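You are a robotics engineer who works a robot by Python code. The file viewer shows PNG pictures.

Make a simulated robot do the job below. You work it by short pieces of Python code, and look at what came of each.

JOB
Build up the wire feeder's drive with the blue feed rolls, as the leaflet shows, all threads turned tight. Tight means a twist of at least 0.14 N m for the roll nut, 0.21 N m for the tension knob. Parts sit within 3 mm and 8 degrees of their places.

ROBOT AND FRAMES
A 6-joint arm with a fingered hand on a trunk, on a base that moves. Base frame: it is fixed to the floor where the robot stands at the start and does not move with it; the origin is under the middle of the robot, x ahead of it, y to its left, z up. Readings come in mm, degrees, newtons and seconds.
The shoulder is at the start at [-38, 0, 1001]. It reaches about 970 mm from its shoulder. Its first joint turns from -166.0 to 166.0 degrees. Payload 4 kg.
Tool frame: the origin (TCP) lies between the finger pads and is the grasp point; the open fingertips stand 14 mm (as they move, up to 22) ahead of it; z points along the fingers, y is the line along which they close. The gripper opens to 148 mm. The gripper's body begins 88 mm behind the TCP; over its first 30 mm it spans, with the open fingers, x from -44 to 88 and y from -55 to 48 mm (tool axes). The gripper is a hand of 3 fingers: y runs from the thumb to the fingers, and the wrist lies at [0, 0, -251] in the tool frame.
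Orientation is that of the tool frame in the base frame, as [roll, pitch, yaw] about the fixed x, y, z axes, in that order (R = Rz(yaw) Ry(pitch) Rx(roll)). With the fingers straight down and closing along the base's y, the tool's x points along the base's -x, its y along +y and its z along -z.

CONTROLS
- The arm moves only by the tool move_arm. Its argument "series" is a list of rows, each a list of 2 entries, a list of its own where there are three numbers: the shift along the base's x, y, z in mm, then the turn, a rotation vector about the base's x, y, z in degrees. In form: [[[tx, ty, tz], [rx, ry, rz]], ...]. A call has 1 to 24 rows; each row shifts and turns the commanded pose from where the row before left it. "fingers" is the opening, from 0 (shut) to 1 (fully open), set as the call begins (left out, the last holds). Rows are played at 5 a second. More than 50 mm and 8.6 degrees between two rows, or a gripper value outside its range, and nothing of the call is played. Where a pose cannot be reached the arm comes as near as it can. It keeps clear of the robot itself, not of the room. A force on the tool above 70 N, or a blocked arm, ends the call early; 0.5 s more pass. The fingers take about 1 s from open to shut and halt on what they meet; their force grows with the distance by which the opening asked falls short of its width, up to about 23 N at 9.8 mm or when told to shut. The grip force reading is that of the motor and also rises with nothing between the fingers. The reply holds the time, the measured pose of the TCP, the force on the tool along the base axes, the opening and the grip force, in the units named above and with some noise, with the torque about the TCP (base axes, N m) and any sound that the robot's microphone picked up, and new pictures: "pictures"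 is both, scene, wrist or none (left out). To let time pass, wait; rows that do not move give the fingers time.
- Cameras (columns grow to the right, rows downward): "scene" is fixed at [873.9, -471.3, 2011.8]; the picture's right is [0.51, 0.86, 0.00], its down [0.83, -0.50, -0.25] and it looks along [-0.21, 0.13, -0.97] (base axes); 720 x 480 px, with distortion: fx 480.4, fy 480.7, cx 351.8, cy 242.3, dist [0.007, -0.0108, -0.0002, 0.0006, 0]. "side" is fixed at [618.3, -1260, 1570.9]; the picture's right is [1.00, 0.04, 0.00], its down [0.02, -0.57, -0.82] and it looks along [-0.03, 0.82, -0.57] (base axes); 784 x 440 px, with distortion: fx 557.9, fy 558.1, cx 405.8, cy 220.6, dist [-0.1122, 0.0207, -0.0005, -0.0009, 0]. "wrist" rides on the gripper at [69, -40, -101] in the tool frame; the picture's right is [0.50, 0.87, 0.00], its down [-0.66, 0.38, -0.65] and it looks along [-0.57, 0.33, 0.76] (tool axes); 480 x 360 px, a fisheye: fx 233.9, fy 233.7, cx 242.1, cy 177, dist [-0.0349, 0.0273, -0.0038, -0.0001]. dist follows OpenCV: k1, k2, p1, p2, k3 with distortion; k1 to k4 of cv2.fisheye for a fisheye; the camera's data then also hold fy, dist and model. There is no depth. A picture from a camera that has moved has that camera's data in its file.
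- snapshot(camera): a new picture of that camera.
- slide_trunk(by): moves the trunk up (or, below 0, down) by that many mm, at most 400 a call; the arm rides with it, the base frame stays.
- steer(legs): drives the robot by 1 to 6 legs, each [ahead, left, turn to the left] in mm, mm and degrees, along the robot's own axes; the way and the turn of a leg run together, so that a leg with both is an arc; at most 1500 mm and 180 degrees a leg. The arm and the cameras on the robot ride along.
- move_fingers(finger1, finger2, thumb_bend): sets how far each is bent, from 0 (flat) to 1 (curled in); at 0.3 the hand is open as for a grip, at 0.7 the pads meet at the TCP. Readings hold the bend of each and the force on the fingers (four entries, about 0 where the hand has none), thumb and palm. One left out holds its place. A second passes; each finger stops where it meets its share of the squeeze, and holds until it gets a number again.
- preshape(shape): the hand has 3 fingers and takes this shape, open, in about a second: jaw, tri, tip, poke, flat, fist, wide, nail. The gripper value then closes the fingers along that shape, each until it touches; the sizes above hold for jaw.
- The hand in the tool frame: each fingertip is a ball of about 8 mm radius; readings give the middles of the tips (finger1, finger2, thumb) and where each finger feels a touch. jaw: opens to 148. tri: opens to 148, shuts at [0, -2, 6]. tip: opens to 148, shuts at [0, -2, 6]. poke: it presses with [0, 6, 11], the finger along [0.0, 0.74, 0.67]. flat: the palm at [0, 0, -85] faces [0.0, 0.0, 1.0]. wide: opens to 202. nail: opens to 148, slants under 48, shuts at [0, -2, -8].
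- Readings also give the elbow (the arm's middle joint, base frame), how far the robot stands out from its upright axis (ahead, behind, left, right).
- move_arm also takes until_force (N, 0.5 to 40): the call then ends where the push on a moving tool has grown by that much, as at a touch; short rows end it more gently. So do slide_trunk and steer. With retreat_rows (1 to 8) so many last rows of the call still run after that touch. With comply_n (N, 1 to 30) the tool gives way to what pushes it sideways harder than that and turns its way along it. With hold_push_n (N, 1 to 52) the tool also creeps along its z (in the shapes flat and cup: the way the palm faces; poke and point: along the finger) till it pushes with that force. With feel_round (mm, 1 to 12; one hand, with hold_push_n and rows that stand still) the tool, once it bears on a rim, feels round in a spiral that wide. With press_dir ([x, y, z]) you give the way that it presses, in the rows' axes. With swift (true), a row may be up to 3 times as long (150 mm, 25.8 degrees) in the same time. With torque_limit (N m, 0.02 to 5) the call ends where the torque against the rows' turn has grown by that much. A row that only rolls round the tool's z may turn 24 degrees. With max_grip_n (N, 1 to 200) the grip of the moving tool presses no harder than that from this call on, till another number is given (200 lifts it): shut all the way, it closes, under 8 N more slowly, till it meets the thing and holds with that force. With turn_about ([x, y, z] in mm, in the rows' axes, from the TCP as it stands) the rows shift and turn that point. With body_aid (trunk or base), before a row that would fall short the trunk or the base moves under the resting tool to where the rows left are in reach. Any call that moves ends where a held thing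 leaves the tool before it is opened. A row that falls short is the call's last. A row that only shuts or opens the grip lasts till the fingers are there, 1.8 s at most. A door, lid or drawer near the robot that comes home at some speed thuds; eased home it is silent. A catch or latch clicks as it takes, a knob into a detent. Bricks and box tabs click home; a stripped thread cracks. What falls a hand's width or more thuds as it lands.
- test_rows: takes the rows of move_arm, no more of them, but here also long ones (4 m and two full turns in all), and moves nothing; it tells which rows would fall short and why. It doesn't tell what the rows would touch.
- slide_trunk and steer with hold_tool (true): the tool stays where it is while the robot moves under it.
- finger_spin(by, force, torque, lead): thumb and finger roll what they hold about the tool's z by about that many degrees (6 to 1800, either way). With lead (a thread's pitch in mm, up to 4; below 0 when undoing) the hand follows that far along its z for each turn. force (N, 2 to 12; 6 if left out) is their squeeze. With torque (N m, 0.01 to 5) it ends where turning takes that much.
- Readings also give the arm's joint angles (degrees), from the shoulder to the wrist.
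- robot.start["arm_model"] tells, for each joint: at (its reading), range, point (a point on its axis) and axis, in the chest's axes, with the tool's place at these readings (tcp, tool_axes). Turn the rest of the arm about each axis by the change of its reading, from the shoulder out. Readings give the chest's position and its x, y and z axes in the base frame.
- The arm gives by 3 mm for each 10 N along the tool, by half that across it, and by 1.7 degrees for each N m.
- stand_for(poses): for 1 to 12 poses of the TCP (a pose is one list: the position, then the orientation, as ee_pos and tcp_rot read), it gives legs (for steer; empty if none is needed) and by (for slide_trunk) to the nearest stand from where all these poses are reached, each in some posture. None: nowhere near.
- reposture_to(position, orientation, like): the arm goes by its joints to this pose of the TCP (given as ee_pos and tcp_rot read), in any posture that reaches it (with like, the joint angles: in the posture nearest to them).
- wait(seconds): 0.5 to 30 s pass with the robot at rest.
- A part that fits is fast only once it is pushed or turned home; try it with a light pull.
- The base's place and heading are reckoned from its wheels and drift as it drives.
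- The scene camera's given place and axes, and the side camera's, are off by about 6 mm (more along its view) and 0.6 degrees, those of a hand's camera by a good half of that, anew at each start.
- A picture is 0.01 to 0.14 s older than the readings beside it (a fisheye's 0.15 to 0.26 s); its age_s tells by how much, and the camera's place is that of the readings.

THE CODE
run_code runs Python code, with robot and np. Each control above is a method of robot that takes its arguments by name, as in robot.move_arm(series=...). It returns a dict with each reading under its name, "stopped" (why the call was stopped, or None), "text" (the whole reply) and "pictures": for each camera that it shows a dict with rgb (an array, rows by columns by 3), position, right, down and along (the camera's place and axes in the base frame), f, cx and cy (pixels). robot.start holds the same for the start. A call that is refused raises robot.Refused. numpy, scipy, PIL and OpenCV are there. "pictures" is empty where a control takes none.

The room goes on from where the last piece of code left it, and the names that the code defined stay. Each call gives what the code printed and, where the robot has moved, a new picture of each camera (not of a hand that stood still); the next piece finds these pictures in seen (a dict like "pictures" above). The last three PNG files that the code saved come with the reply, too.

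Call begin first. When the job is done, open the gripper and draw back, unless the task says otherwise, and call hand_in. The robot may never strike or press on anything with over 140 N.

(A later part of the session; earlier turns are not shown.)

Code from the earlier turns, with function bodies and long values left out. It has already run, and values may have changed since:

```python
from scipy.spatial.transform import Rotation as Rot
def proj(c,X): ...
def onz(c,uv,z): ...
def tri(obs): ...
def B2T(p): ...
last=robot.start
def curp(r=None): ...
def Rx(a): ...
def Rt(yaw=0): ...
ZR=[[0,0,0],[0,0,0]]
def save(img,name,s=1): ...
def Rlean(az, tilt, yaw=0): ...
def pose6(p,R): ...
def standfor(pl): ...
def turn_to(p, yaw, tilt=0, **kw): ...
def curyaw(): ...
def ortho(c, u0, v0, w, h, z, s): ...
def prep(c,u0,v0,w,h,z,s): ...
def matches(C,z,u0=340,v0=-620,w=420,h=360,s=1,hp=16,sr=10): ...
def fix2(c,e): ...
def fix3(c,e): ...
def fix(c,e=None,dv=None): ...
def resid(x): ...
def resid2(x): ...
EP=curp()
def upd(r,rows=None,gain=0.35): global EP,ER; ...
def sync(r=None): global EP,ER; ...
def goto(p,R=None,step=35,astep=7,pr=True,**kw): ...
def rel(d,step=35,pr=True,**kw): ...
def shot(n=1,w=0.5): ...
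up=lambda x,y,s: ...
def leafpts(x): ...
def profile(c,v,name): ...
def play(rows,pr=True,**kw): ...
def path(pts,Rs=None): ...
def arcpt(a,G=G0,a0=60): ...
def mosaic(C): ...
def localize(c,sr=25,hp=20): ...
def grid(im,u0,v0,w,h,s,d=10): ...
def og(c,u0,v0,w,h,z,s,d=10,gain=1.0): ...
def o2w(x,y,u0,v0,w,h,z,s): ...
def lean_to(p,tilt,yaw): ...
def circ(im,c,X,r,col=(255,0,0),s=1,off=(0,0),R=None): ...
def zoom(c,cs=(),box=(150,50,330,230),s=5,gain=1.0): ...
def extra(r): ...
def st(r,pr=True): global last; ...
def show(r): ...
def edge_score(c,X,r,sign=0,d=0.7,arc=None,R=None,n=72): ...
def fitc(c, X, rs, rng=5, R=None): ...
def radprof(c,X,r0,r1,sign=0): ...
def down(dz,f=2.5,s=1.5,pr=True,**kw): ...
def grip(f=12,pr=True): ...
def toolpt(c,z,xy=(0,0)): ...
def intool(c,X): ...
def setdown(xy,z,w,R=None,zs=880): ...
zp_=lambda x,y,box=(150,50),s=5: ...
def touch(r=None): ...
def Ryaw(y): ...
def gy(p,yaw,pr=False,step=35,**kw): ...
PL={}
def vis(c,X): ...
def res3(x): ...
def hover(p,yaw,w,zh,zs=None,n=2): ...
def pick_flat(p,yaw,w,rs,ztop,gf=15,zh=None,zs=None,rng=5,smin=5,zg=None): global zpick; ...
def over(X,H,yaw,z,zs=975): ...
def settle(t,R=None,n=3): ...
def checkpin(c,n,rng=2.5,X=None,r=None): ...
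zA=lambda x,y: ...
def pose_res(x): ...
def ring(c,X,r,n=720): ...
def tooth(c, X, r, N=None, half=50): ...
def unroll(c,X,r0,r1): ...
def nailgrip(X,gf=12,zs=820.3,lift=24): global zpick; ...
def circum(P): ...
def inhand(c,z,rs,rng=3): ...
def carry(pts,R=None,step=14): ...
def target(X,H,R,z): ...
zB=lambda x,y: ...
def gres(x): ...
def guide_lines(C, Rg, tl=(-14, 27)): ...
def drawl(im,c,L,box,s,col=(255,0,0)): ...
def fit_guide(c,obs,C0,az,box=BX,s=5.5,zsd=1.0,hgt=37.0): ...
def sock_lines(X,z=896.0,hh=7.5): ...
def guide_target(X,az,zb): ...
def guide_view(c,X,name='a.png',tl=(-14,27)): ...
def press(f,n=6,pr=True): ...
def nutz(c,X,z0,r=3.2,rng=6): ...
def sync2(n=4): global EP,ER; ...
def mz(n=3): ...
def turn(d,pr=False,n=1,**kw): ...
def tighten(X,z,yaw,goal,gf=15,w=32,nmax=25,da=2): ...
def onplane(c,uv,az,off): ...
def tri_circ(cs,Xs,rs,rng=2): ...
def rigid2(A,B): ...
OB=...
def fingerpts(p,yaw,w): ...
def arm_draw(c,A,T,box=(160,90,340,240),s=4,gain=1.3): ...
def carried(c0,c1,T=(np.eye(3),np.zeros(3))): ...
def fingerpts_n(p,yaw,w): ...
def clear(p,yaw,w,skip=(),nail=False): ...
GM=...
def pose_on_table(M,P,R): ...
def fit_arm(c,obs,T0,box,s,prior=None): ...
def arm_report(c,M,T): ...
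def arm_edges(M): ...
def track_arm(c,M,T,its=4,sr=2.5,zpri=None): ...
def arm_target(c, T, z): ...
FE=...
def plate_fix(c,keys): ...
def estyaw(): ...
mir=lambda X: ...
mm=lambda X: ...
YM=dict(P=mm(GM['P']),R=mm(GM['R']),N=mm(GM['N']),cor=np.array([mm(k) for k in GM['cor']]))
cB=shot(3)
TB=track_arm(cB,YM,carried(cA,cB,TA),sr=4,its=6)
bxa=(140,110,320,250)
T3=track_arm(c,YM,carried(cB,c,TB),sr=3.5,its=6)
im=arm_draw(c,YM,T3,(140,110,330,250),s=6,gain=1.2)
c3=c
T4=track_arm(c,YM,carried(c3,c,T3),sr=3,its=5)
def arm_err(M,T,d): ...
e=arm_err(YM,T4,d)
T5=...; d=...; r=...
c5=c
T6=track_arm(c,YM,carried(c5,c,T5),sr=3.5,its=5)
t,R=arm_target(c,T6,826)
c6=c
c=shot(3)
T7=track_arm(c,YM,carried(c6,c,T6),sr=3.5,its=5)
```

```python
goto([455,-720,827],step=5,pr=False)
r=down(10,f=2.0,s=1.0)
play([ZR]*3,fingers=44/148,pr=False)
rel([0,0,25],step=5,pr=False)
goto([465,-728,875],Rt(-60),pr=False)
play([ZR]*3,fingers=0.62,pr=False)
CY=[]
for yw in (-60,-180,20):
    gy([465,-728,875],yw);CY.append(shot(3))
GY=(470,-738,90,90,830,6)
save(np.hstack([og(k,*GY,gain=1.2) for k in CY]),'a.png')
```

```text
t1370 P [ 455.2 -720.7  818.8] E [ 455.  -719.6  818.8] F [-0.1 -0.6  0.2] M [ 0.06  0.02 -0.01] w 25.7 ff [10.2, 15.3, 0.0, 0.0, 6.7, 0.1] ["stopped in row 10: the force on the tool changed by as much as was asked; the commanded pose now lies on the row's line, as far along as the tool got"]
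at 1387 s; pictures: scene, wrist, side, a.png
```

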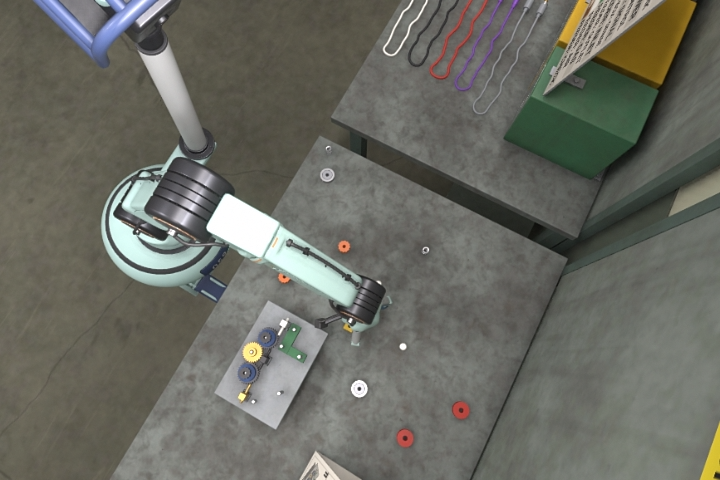

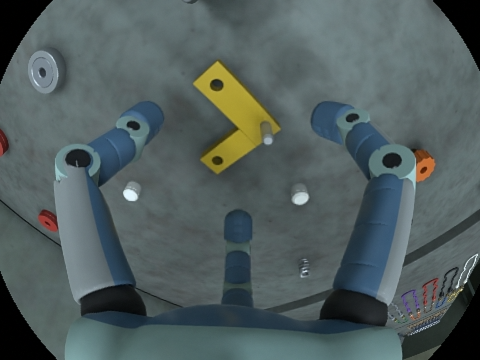

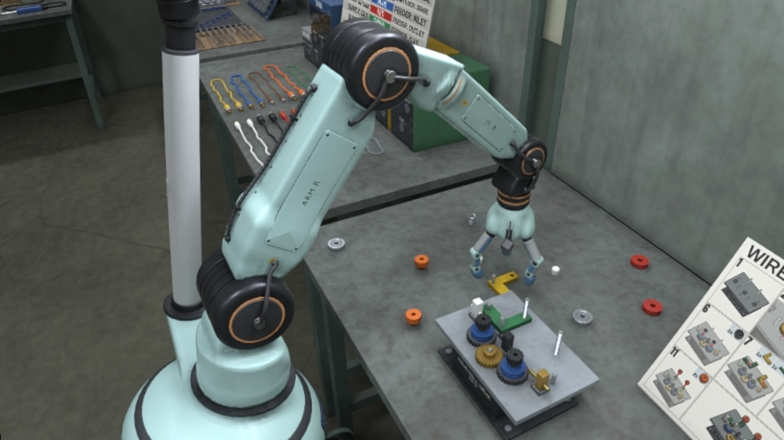

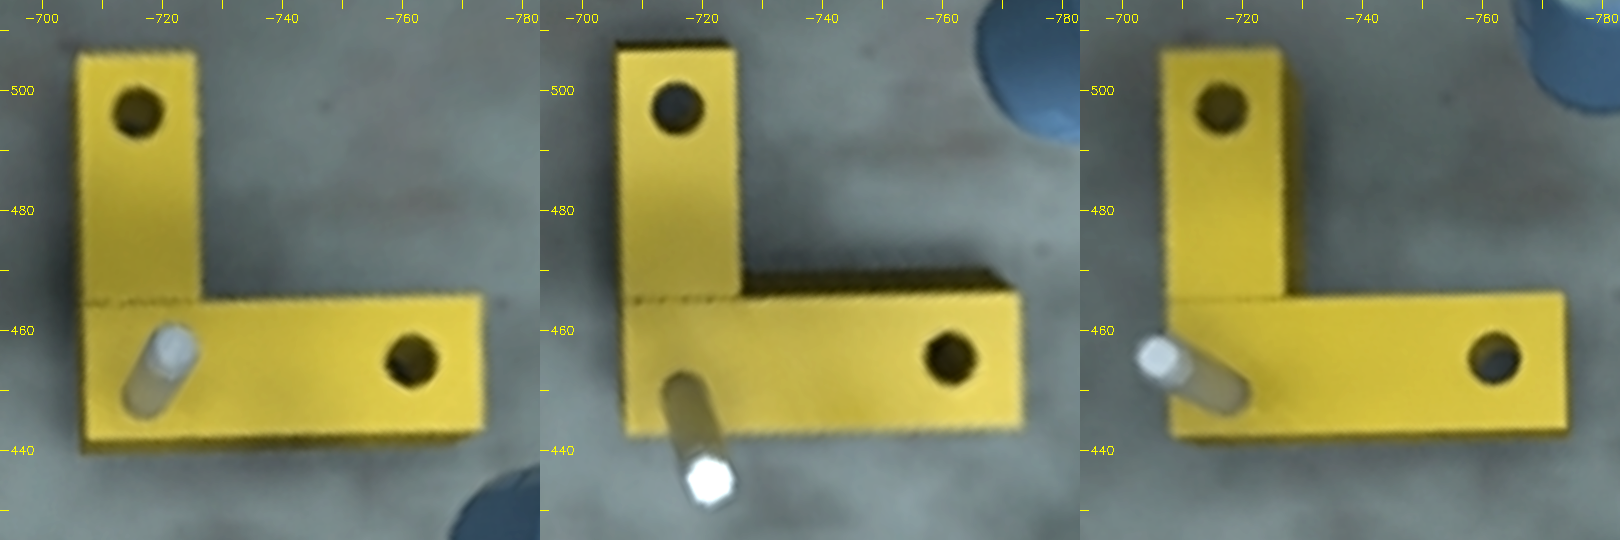

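```python
PP=[fitc(k,[455,-761.7,829.8],[(4.4,1)],rng=2)[0] for k in CY];RR=[fitc(k,[496.6,-716.2,829.8],[(4.4,1)],rng=2)[0] for k in CY]
print(PP,RR,[np.linalg.norm(a-b) for a,b in zip(PP,RR)])
thy,Ty=pose_on_table(YM,np.mean(PP,0),np.mean(RR,0));print(thy)
Cy2=np.array([352.3,-972.3,0]);Cp=Ty[0]@Cy2+Ty[1];yp=-56+thy
play([ZR]*3,fingers=45/148,pr=False)
c=hover(Cp,yp,45,850,zs=875,n=3)
T=track_arm(c,YM,Ty);arm_report(c,YM,T)
dd=np.mean([onz(c,proj(c,T[0]@YM[k]+T[1]),Ty[1][2]+YM[k][2])-(Ty[0]@YM[k]+Ty[1]) for k in 'PR'],0);print(dd)
Ty=(Ty[0],Ty[1]+dd);Cp=Ty[0]@Cy2+Ty[1]
goto([Cp[0],Cp[1],833],step=6,pr=False,until_force=4)
r=down(14,f=3)
r=play([ZR]*7,fingers=0.0,max_grip_n=12,hold_push_n=3)
r=st(robot.wait(seconds=0.5),False);EP[2]=curp()[2];zpick=EP[2];print(zpick,last['fingertips'],touch())
cA=shot(3)
if min(last['finger forces'][0],last['finger forces'][1],last['finger forces'][4])>2:
    rel([0,0,24],step=6,pr=False);st(robot.wait(seconds=2.5),False)
cB=shot(3);print(touch(),last['finger forces'],last['fingertips'],mz(3))
TA=track_arm(cA,YM,Ty,sr=4.5,its=8);arm_report(cA,YM,TA)
TB=track_arm(cB,YM,carried(cA,cB,TA),sr=4,its=6);arm_report(cB,YM,TB)
t,R=arm_target(cB,TB,950);print(t,Rot.from_matrix(R@Rt(-60).T).as_rotvec(degrees=True))
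save(np.hstack([arm_draw(cA,YM,TA,bxa),arm_draw(cB,YM,TB,bxa)]),'a.png')
```

```text
[array([ 454.91, -761.78,  829.8 ]), array([ 455.08, -761.45,  829.8 ]), array([ 455.25, -761.95,  829.8 ])] [array([ 496.27, -716.12,  829.8 ]), array([ 496.77, -715.95,  829.8 ]), array([ 496.93, -716.53,  829.8 ])] [np.float64(61.607509282554254), np.float64(61.71147462182381), np.float64(61.64575248952678)]
1.231340256256115
track n 150 med 0.8
tilt 0.4 toward az 145.0 yaw 1.18
P [ 454.93 -762.87  829.26] [-33.18 -21.35  20.63]
R [ 497.1  -716.78  829.32] [-19.85  39.68  20.48]
N [ 448.41 -717.97  849.64] [ 7.23 -0.81  0.18]
[-0.08 -0.72  0.  ]
t1396 P [ 451.5 -723.5  820.6] E [ 452.7 -724.4  820.6] F [0.4 0.2 0.9] M [ 0.   -0.01 -0.01] w 43.6 ff [0.6, 0.2, 0.0, 0.1, 0.0, 0.1] ["stopped in row 10: the force on the tool changed by as much as was asked; the commanded pose now lies on the row's line, as far along as the tool got"]
t1399 P [ 451.  -723.7  819.5] E [ 452.1 -724.2  820.2] F [-0.2  0.4  2.8] M [-0.02 -0.03  0.02] w 26.0 ff [8.0, 16.1, 0.0, 0.1, 9.5, 0.0] 
819.5 [[17.9, 8.2, -9.4], [-19.3, 9.8, -7.6], [0.5, -21.0, -9.4]] ['touch: [[12.3, 6.7, -7.9], [-16.1, 7.0, -1.7], [-4.2, -16.1, -2.3]]']
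['touch: [[11.5, 5.8, -9.8], [-16.4, 5.4, -3.1], [-3.8, -16.3, -2.4]]'] [5.3, 13.0, 0.0, 0.0, 10.4, 0.1] [[16.6, 9.1, -8.8], [-20.4, 8.6, -7.7], [0.0, -20.7, -8.2]] (array([0.01, 0.01, 0.01]), array([ 0.05, -0.13, -0.61]))
track n 170 med 0.8
tilt 0.1 toward az -158.0 yaw 8.72
P [ 458.31 -764.66  829.82] [-36.72 -18.27 -10.19]
R [ 494.07 -713.43  829.87] [-15.48  40.48 -10.39]
N [ 446.07 -721.08  850.43] [  5.88  -3.18 -30.94]
track n 169 med 0.78
tilt 1.1 toward az -35.0 yaw 6.45
P [ 456.82 -765.53  852.48] [-36.72 -20.    -9.54]
R [ 494.58 -715.76  852.43] [-17.82  39.54  -9.64]
N [ 446.66 -721.73  873.72] [  4.86  -3.09 -30.93]
[ 353.41 -969.33  949.09] [-0.91 -0.84 -1.25]
at 1406 s; pictures: scene, wrist, side, a.png
```

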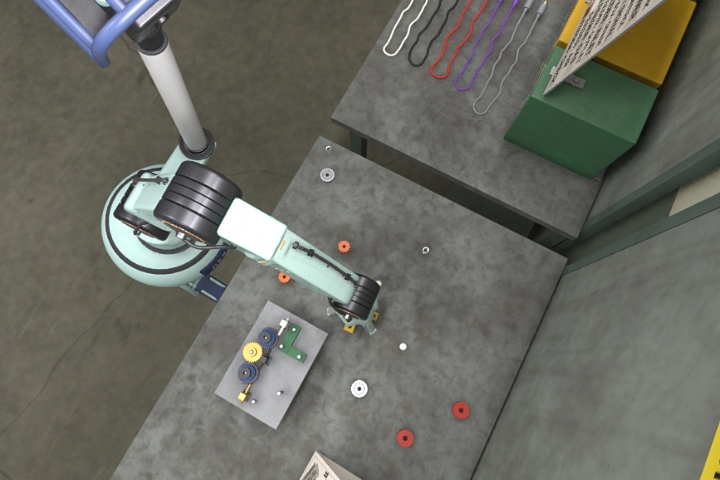

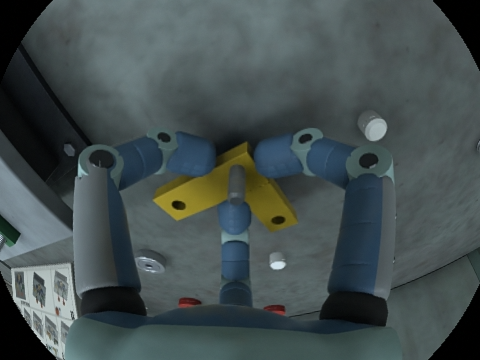

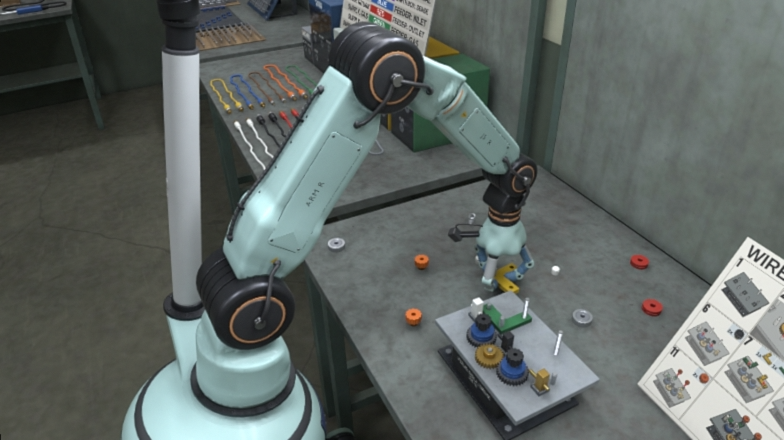

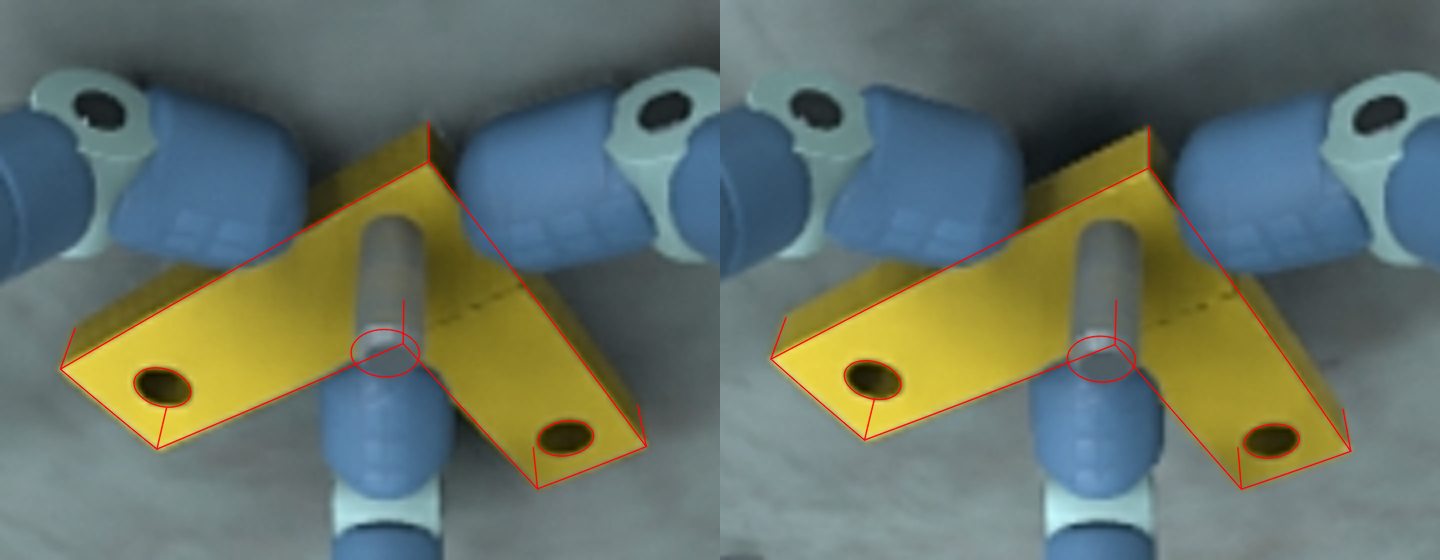

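```python
ok=carry([[EP[0],EP[1],968],[450,-900,968],[t[0],t[1],968],t+[0,0,2]],R,step=14)
cp,Tp=cB,TB
def look(keys=('nutL','nutR','shM','rodL'),M=None):
    global cp,Tp,dpl
    M=M or YM
    c=shot(3);Tp=track_arm(c,M,carried(cp,c,Tp),sr=3.5,its=5);cp=c
    D=[(fitc(c,FE[k][0],FE[k][1],rng=2.4)[0]-FE[k][0])[:2] for k in keys];dpl=np.median(D,0)
    arm_report(c,M,Tp);e=arm_err(M,Tp,dpl);print('d',dpl,'err',e,last['finger forces']);return e
look()
t,R=arm_target(cp,Tp,946);t[:2]+=dpl;print(t,Rot.from_matrix(R@Rt(-60).T).as_rotvec(degrees=True))
goto(t,R,step=3,astep=1,pr=False);rel([0,0,-2],step=1,pr=False)
e=look()
rel(np.r_[e[1],0],pr=False);rel([0,0,-2],step=1,pr=False)
e=look()
save(arm_draw(cp,YM,Tp,(140,110,330,250),s=6,gain=1.2),'a.png')
```

```text
track n 168 med 0.76
tilt 0.7 toward az 139.0 yaw 1.47
P [  354.32 -1010.39   961.52] [-36.9  -19.17  -9.87]
R [ 396.26 -964.09  961.53] [-16.57  39.89 -10.03]
N [ 347.52 -965.45  981.72] [  5.32  -3.37 -30.86]
d [ 0.25 -0.04] err [array([-0.76, -0.57]), array([ 0.41, -1.65])] [3.8, 14.2, 0.0, 0.0, 10.8, 0.0]
[ 353.75 -969.53  945.1 ] [-0.46 -0.28 -2.63]
track n 168 med 0.78
tilt 0.1 toward az -40.0 yaw -0.05
P [  354.02 -1011.22   953.23] [-36.86 -19.2   -9.89]
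R [ 397.17 -966.05  953.22] [-16.54  39.87 -10.04]
N [ 348.61 -966.3   973.87] [  5.32  -3.37 -30.94]
d [0.17 0.17] err [array([-0.45,  0.39]), array([-0.49,  0.43])] [3.9, 14.4, 0.0, 0.0, 10.8, 0.0]
track n 168 med 0.76
tilt 0.0 toward az 141.0 yaw -0.07
P [  353.33 -1010.42   951.01] [-36.91 -19.15  -9.84]
R [ 396.49 -965.26  951.01] [-16.59  39.92 -10.01]
N [ 347.9  -965.48  971.58] [  5.31  -3.35 -30.84]
d [-0.21  0.21] err [array([-0.16, -0.35]), array([-0.21, -0.3 ])] [3.8, 14.4, 0.1, 0.1, 10.8, 0.0]
at 1418 s; pictures: scene, wrist, side, a.png
```

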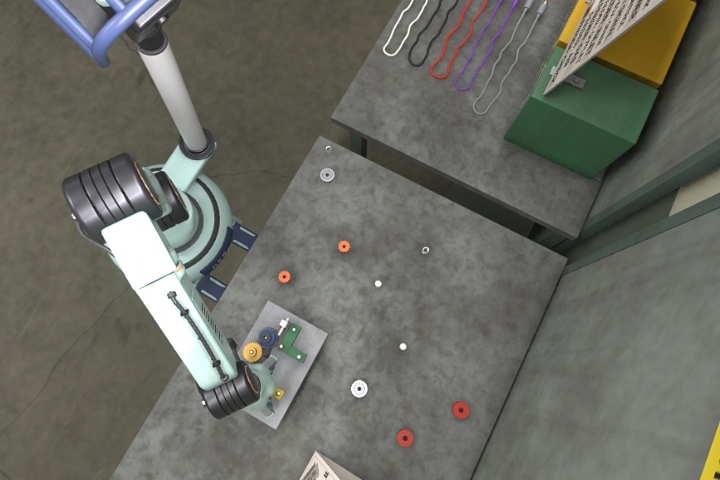

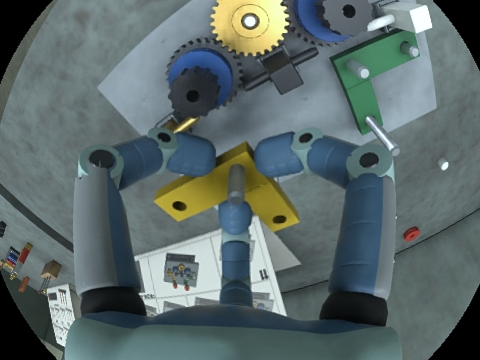

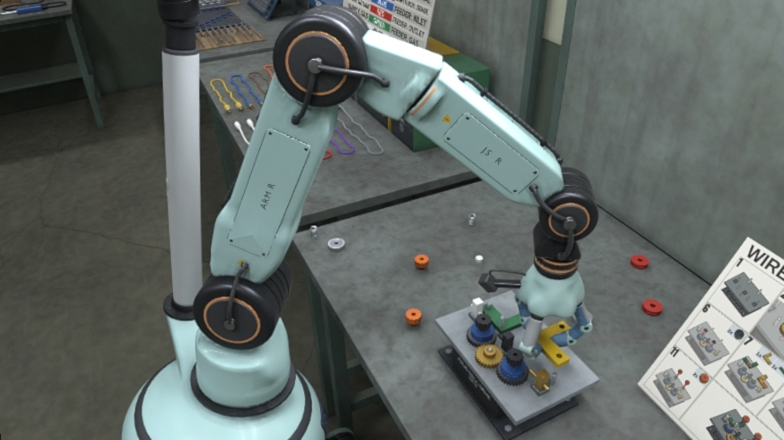

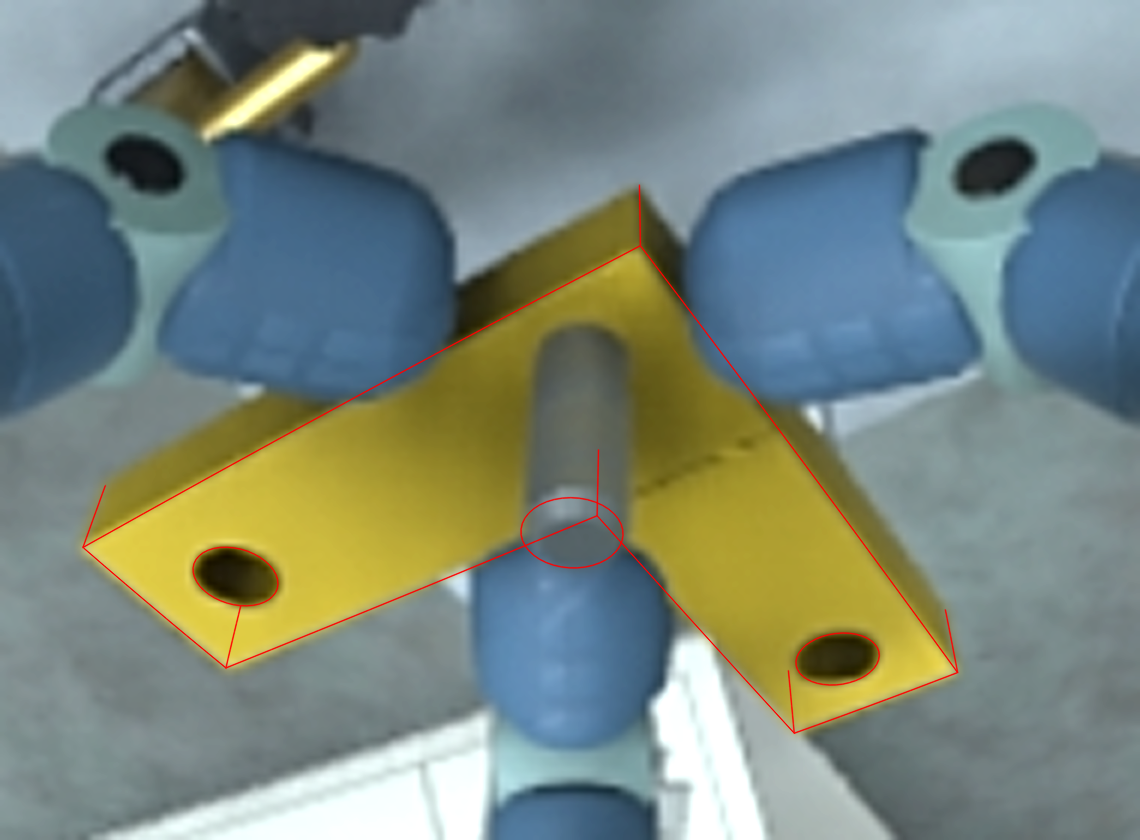

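```python
def meanF(s=0.5):
    r=st(robot.wait(seconds=s),False);return B2T(r['mean force'])
def creep(n,dz=0.5,thr=0.6,F0=None,pr=True):
    if F0 is None: F0=np.mean([meanF() for i in range(3)],0)
    out=[]
    for i in range(n):
        play([[[0,0,-dz],[0,0,0]]],pr=False);F=meanF()-F0;out.append(F.round(1).tolist())
        if F[2]>thr:
            F=meanF()-F0
            if F[2]>thr*0.7:
                if pr: print('contact after',(i+1)*dz,out,F)
                return (i+1)*dz,F0
    if pr: print('free',out)
    return None,F0
z,F0=creep(12);print(EP)
e=look()
save(arm_draw(cp,YM,Tp,(140,110,330,250),s=6,gain=1.2),'a.png')
```

```text
free [[-0.1, 0.4, -0.2], [0.1, 0.3, -0.1], [0.2, 0.1, 0.4], [-0.2, -0.2, -0.1], [-0.0, -0.2, 0.1], [-0.1, -0.0, -0.1], [-0.1, 0.4, 0.1], [-0.1, -0.2, -0.1], [-0.2, 0.3, 0.0], [0.3, 0.2, 0.5], [-0.2, -0.1, -0.0], [-0.6, -0.0, 0.3]]
[ 353.37 -969.98  935.34]
track n 164 med 0.78
tilt 0.2 toward az -6.0 yaw -0.52
P [  352.9  -1011.62   945.51] [-36.89 -19.51  -9.79]
R [ 396.41 -966.8   945.38] [-17.02  39.71  -9.85]
N [ 347.9  -966.65  966.14] [  5.15  -3.33 -30.86]
d [-0.38 -0.76] err [array([ 0.15, -0.13]), array([-0.26,  0.26])] [4.9, 14.3, 0.0, 0.0, 11.0, 0.0]
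at 1431 s; pictures: scene, wrist, side, a.png
```

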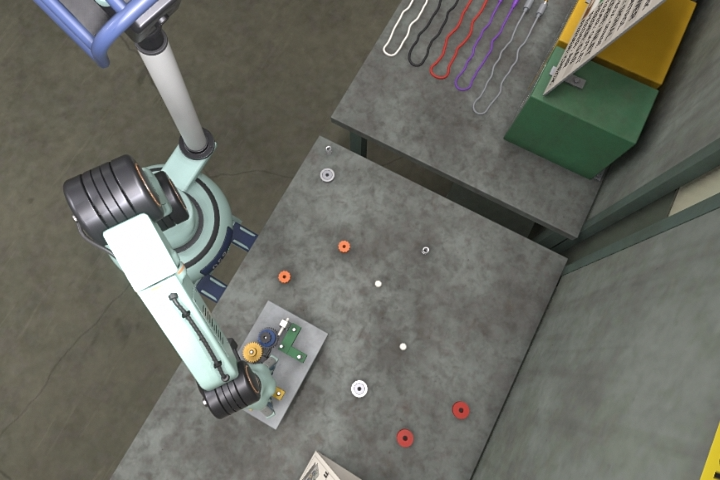

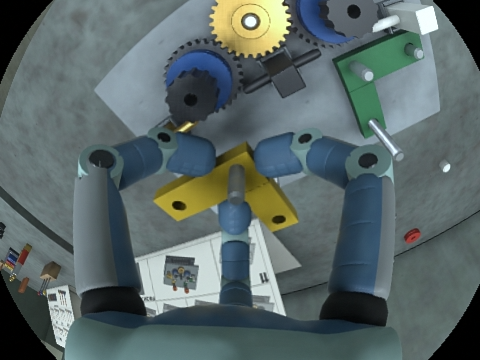

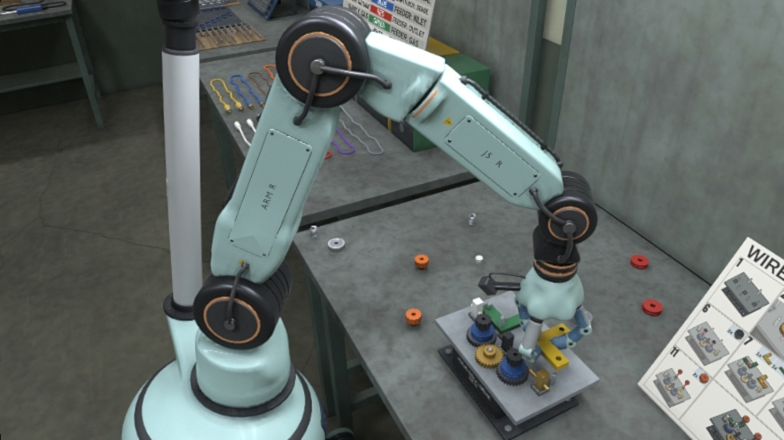

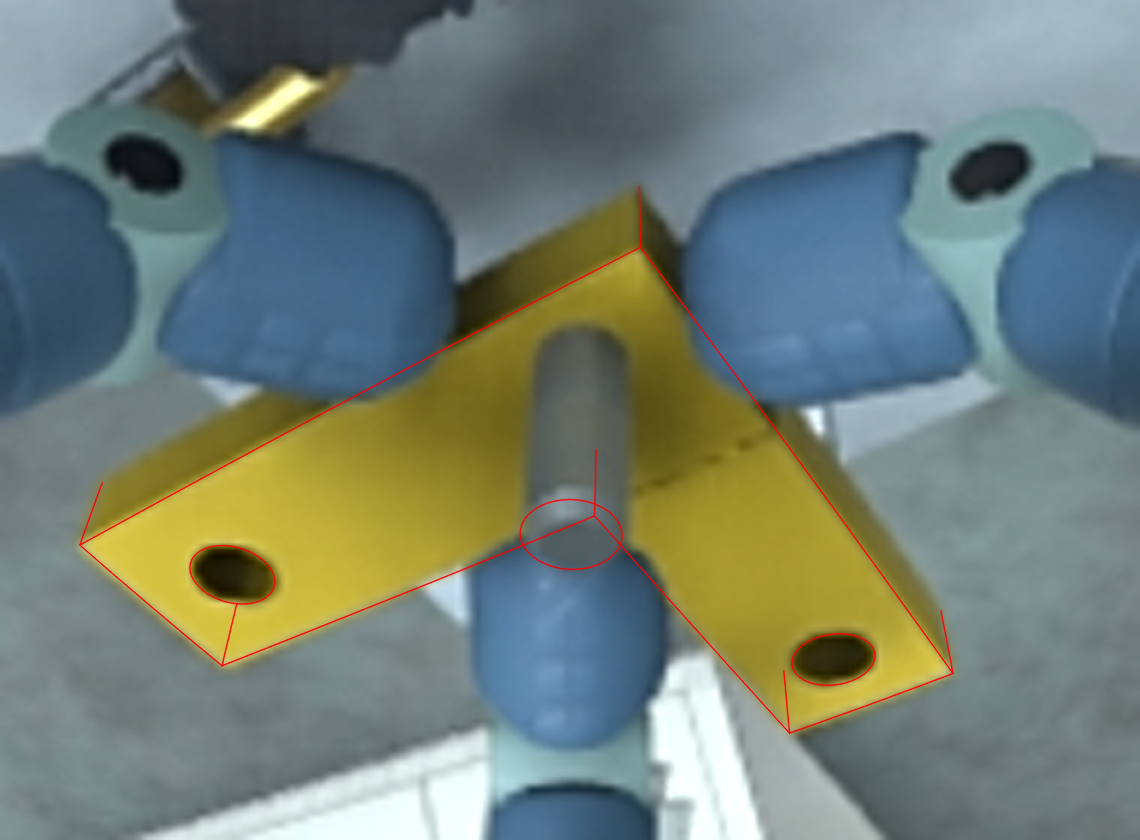

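```python
rel([0,-0.4,0],pr=False)
z,F0=creep(14,dz=1.5,thr=0.9,F0=F0);print(EP)
e=look(keys=('nutL','shM','rodL'))
save(arm_draw(cp,YM,Tp,(140,110,330,250),s=6,gain=1.2),'a.png')
```

```text
free [[-0.5, 0.2, 0.2], [-0.1, -0.2, 0.2], [0.1, 0.6, -0.1], [0.0, -0.1, 0.2], [-0.1, 0.2, 0.4], [0.2, -0.1, 0.5], [0.0, 0.1, -0.0], [0.0, 0.0, -0.1], [0.2, 0.4, 0.3], [0.2, -0.0, -0.4], [0.3, -0.4, -0.0], [0.3, 0.1, 0.5], [0.3, 0.1, 0.1], [0.2, -0.0, 0.3]]
[ 353.53 -969.95  913.89]
track n 150 med 0.77
tilt 0.1 toward az -53.0 yaw 0.02
P [  353.34 -1011.63   924.05] [-37.05 -19.28  -9.79]
R [ 396.43 -966.4   924.06] [-16.63  39.75  -9.97]
N [ 347.86 -966.72  944.69] [  5.15  -3.53 -30.86]
d [ 0.34 -0.39] err [array([0.4 , 0.25]), array([0.41, 0.23])] [3.7, 13.7, 0.0, 0.0, 11.2, 0.0]
at 1446 s; pictures: scene, wrist, side, a.png
```

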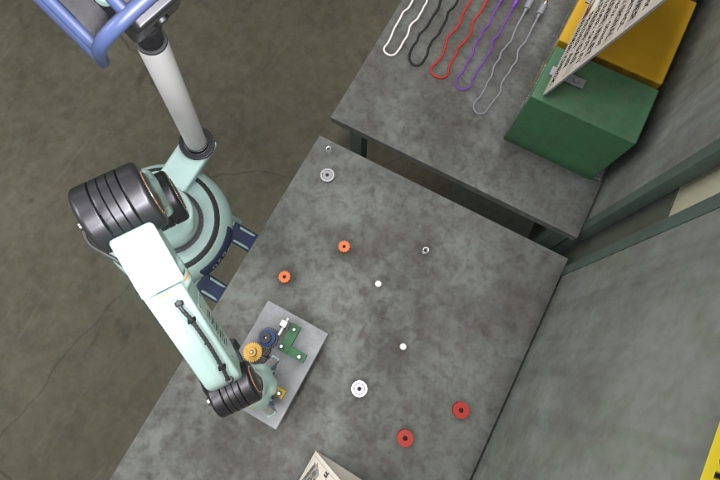

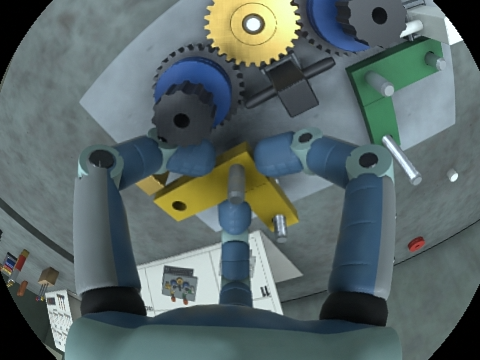

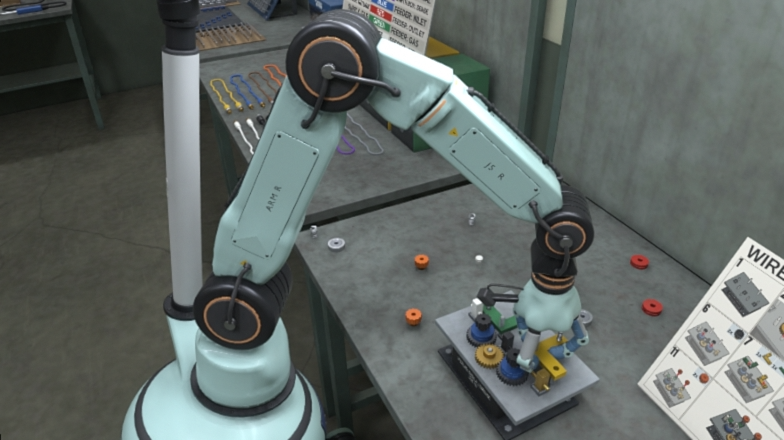

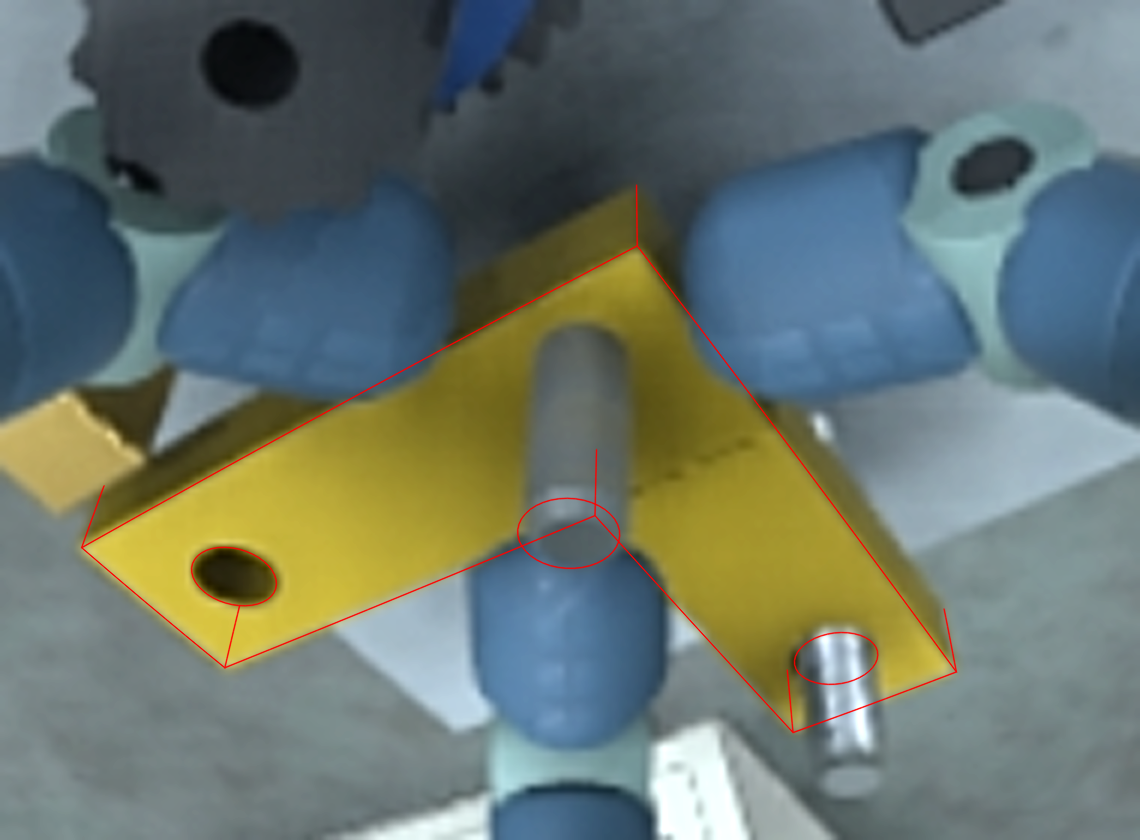

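```python
z,F0=creep(8,dz=0.72,thr=0.7,F0=F0);print(EP)
e=look(keys=('nutL','shM','rodL'))
im1=zoom(cp,box=(140,110,330,250),s=4,gain=1.2)
if z is None:
    r=play([ZR]*3,fingers=34/148);print(extra(r))
c=shot(2)
save(np.hstack([im1,zoom(c,box=(140,110,330,250),s=4,gain=1.2)]),'a.png')
```

```text
free [[0.3, 0.4, 0.5], [-0.0, -0.3, 0.4], [-0.0, 0.1, 0.3], [-0.5, 0.1, 0.1], [0.2, -0.1, 0.6], [-0.3, 0.2, 0.8], [0.2, 0.0, 0.1], [-0.1, -0.1, 0.5]]
[ 353.7  -969.89  908.18]
track n 155 med 0.75
tilt 0.9 toward az -78.0 yaw -0.07
P [  353.54 -1011.76   917.82] [-37.23 -19.33  -9.28]
R [ 396.7  -966.61  918.38] [-16.91  39.74  -9.96]
N [ 348.19 -967.15  939.14] [  4.64  -3.59 -31.01]
d [ 0.42 -0.08] err [array([0.31, 0.55]), array([0.25, 0.61])] [4.3, 14.2, 0.1, 0.0, 11.1, 0.1]
t1457 P [ 353.8 -969.4  907.7] E [ 353.7 -969.7  908. ] F [ 0.  -0.  -0.2] M [-0.02  0.04 -0.01] w 33.5 ff [0.0, 0.0, 0.0, 0.1, 0.0, 0.0] 
[]
at 1457 s; pictures: scene, wrist, side, a.png
```

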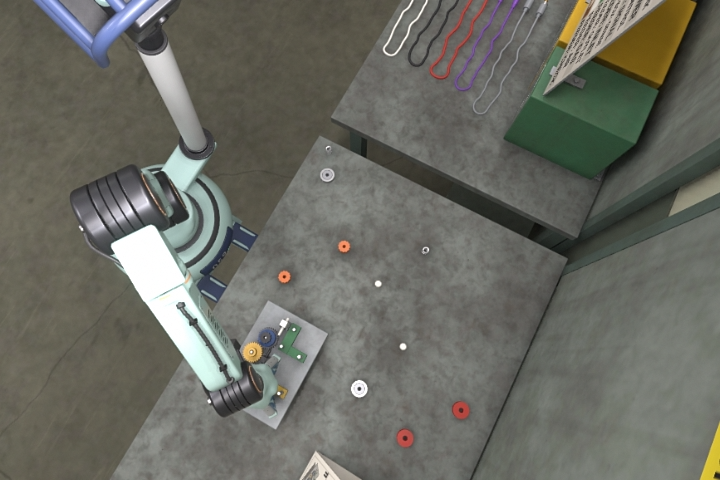

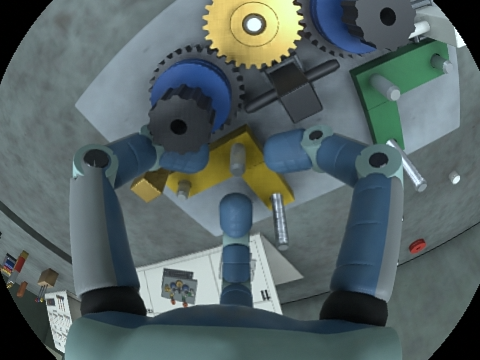

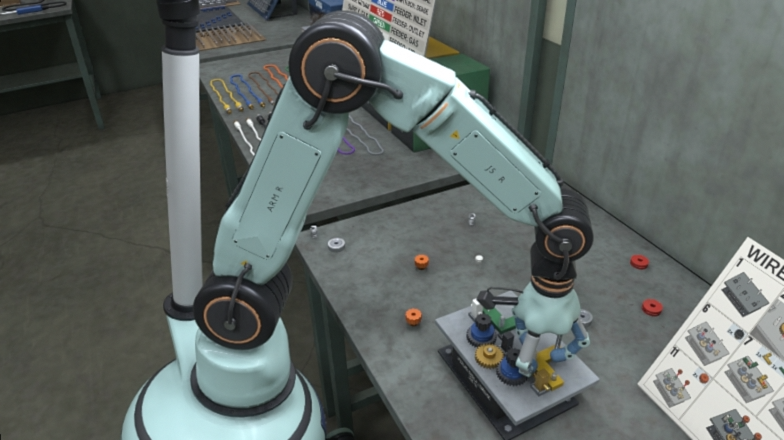

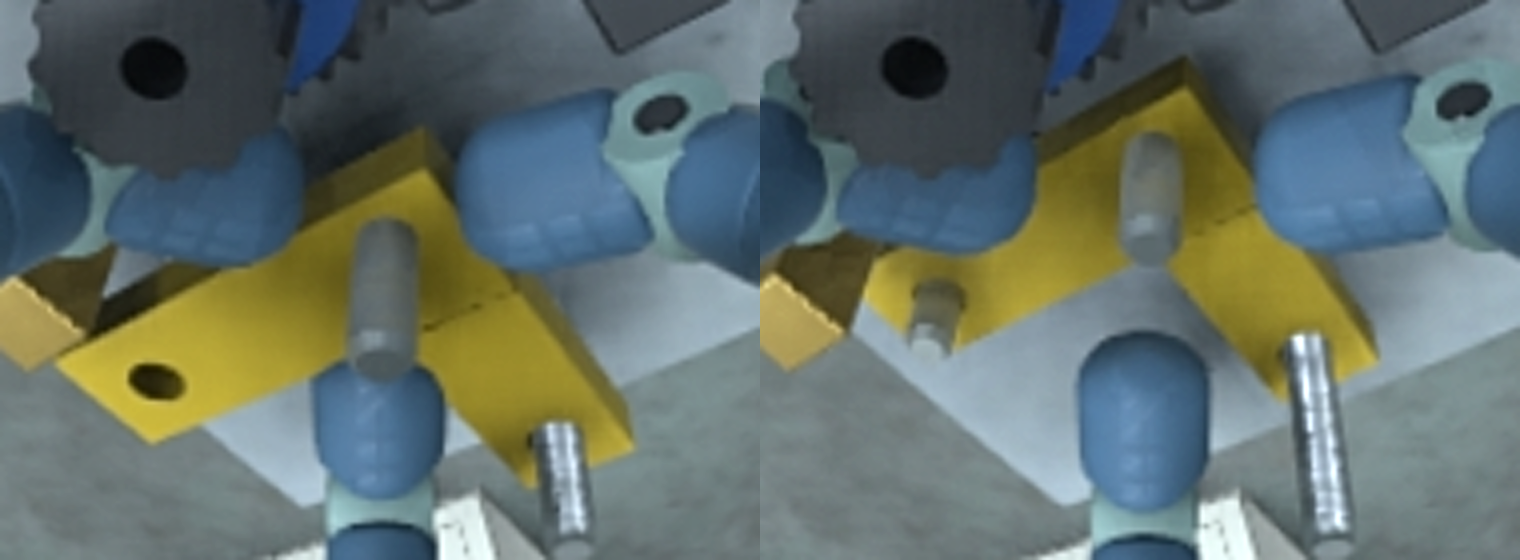

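```python
rel([0,0,8],step=2,pr=False,until_force=3)
rel([0,0,55],step=10,pr=False)
st(robot.preshape(shape='tip'),False)
SV=[]
for yw in (-30,-120,-210):
    gy([350,-923,985],yw,fingers=0.95);c=shot(3)
    D=np.median([(fitc(c,FE[k][0],FE[k][1],rng=2.4)[0]-FE[k][0])[:2] for k in ('nutL','nutR','shM')],0);print(D)
    c['position']=c['position']-np.r_[D,0];c['p']=c['p']-np.r_[D,0];SV.append(c)
GP=(355,-923,230,130,898.7,3.0)
save(np.vstack([og(k,*GP,gain=1.1) for k in SV]),'a.png')
PIN={}
for nm,M in (('L',GM),('R',YM)):
    TT=[track_arm(k,M,(np.eye(3),np.array([0,0,889.4])),sr=2.5) for k in SV]
    for key in 'PRN':
        X,e=tri([(k,proj(k,T[0]@M[key]+T[1])) for k,T in zip(SV,TT)]);print(nm,key,X,e)
    PIN[nm]=X
save(np.vstack([np.hstack([zoom(k,[(PIN[nm],3.7)],box=tuple((np.r_[proj(k,PIN[nm])-18,proj(k,PIN[nm])+18]).astype(int)),s=10)[:350,:350] for k in SV]) for nm in 'LR']),'b.png')
```

```text
[ 0.63 -0.25]
[-0.64  0.25]
[-0.97  1.27]
track n 159 med 1.14
track n 176 med 0.92
track n 150 med 0.66
L P [ 352.52 -834.63  898.86] [0.7, 0.4, 0.3]
L R [ 396.72 -879.68  898.35] [0.7, 0.8, 0.6]
L N [ 347.41 -878.66  915.44] [3.4, 3.6, 2.3]
track n 178 med 1.27
track n 167 med 0.42
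track n 153 med 0.78
R P [  353.53 -1011.69   899.35] [0.3, 0.4, 0.3]
R R [ 397.   -966.98  898.52] [0.4, 0.2, 0.3]
R N [ 348.22 -966.4   919.84] [1.7, 1.0, 0.8]
at 1469 s; pictures: scene, wrist, side, a.png, b.png
```

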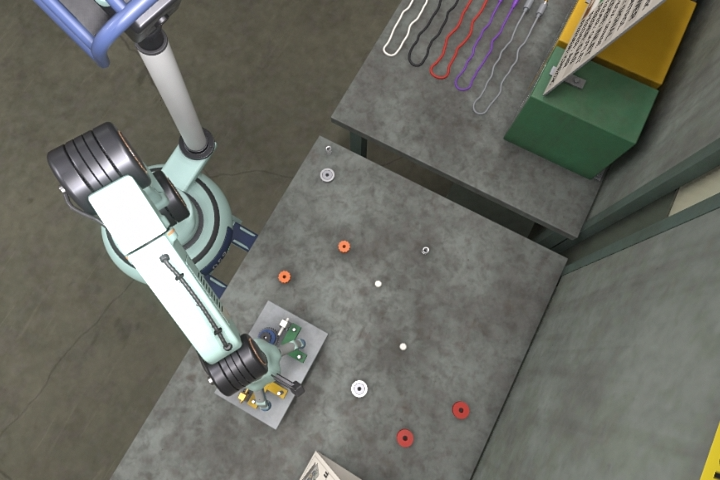

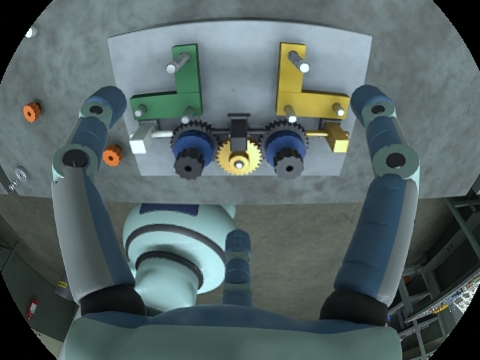

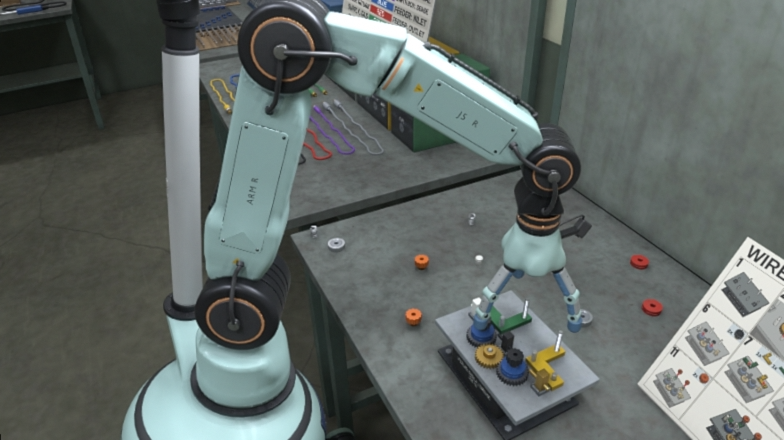

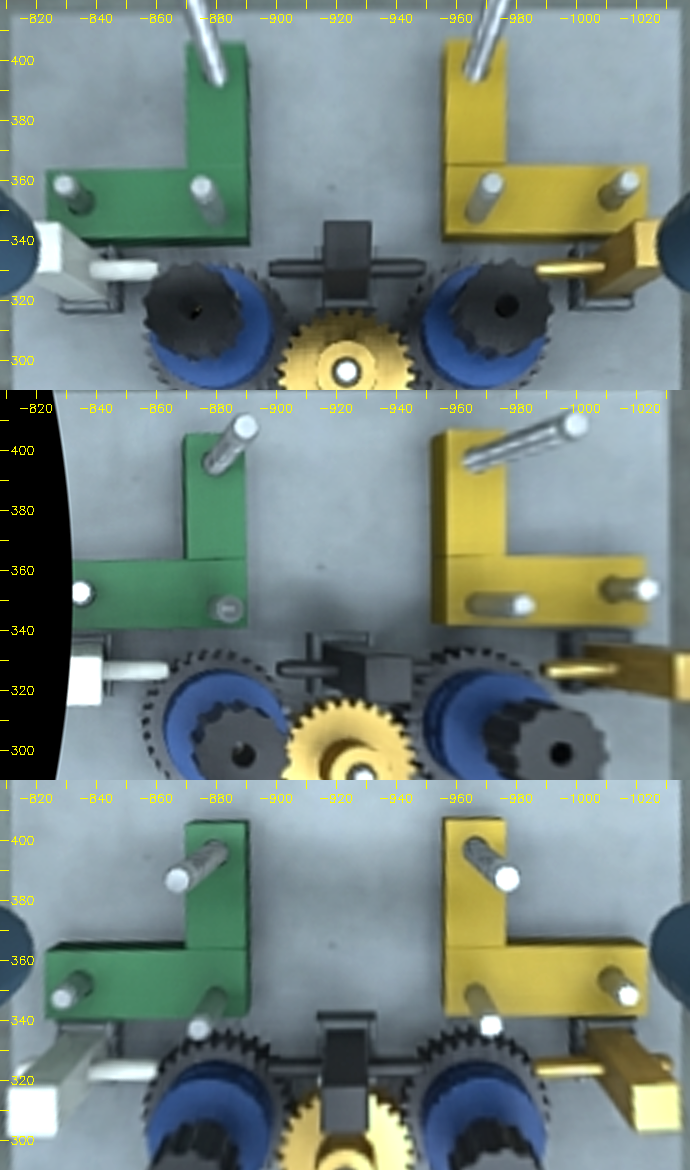

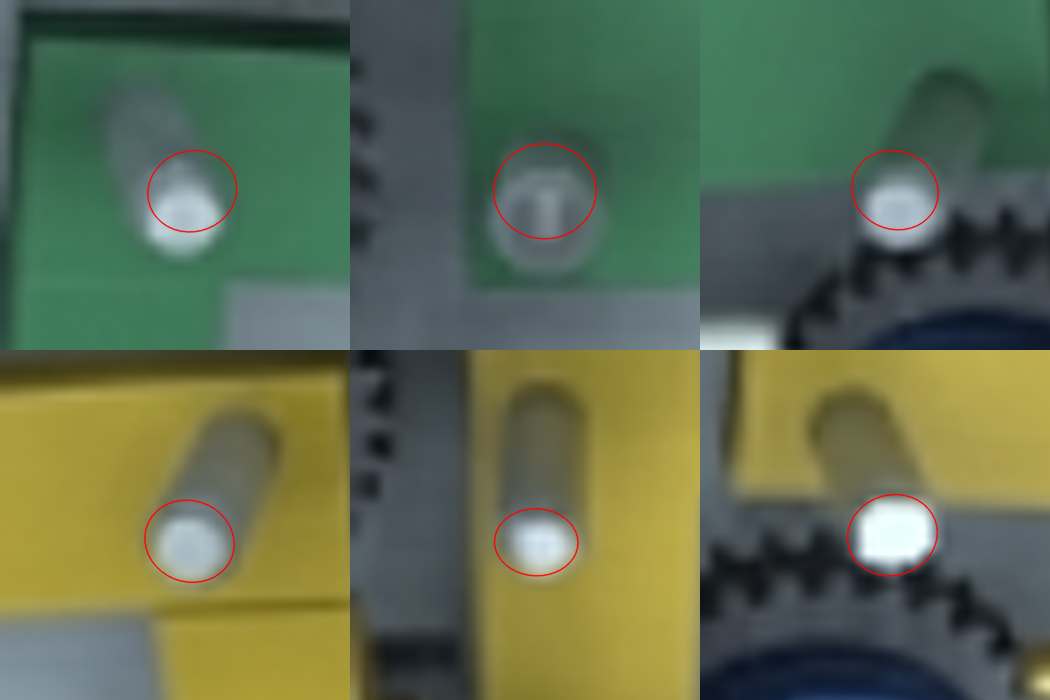

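```python
pts={'L':[(182,218),(197,218),(197,210)],'R':[(190,198),(190,196),(195,183)]}
for nm in 'LR':
    X,e=tri([(k,zp_(*q,(proj(k,PIN[nm])-18).astype(int),10)) for k,q in zip(SV,pts[nm])]);print(nm,X,e);PL['pin'+nm]=X
for nm in 'LR':
    OB['pin'+nm]=(PL['pin'+nm],4,921);FE['pin'+nm]=(PL['pin'+nm],[(3.0,-1)])
gy([543,-880,985],-140,fingers=50/148)
goto([543,-880,862],Rt(-140),step=20,pr=False);cp1=shot(3)
gy([543,-880,862],-20);cp2=shot(3)
save(np.hstack([zoom(k,box=(170,80,310,200),s=5,gain=1.0) for k in (cp1,cp2)]),'a.png')
```

```text
L [ 347.77 -880.    919.82] [0.3, 0.2, 0.1]
R [ 348.63 -966.4   920.34] [0.1, 0.1, 0.1]
at 1477 s; pictures: scene, wrist, side, a.png
```

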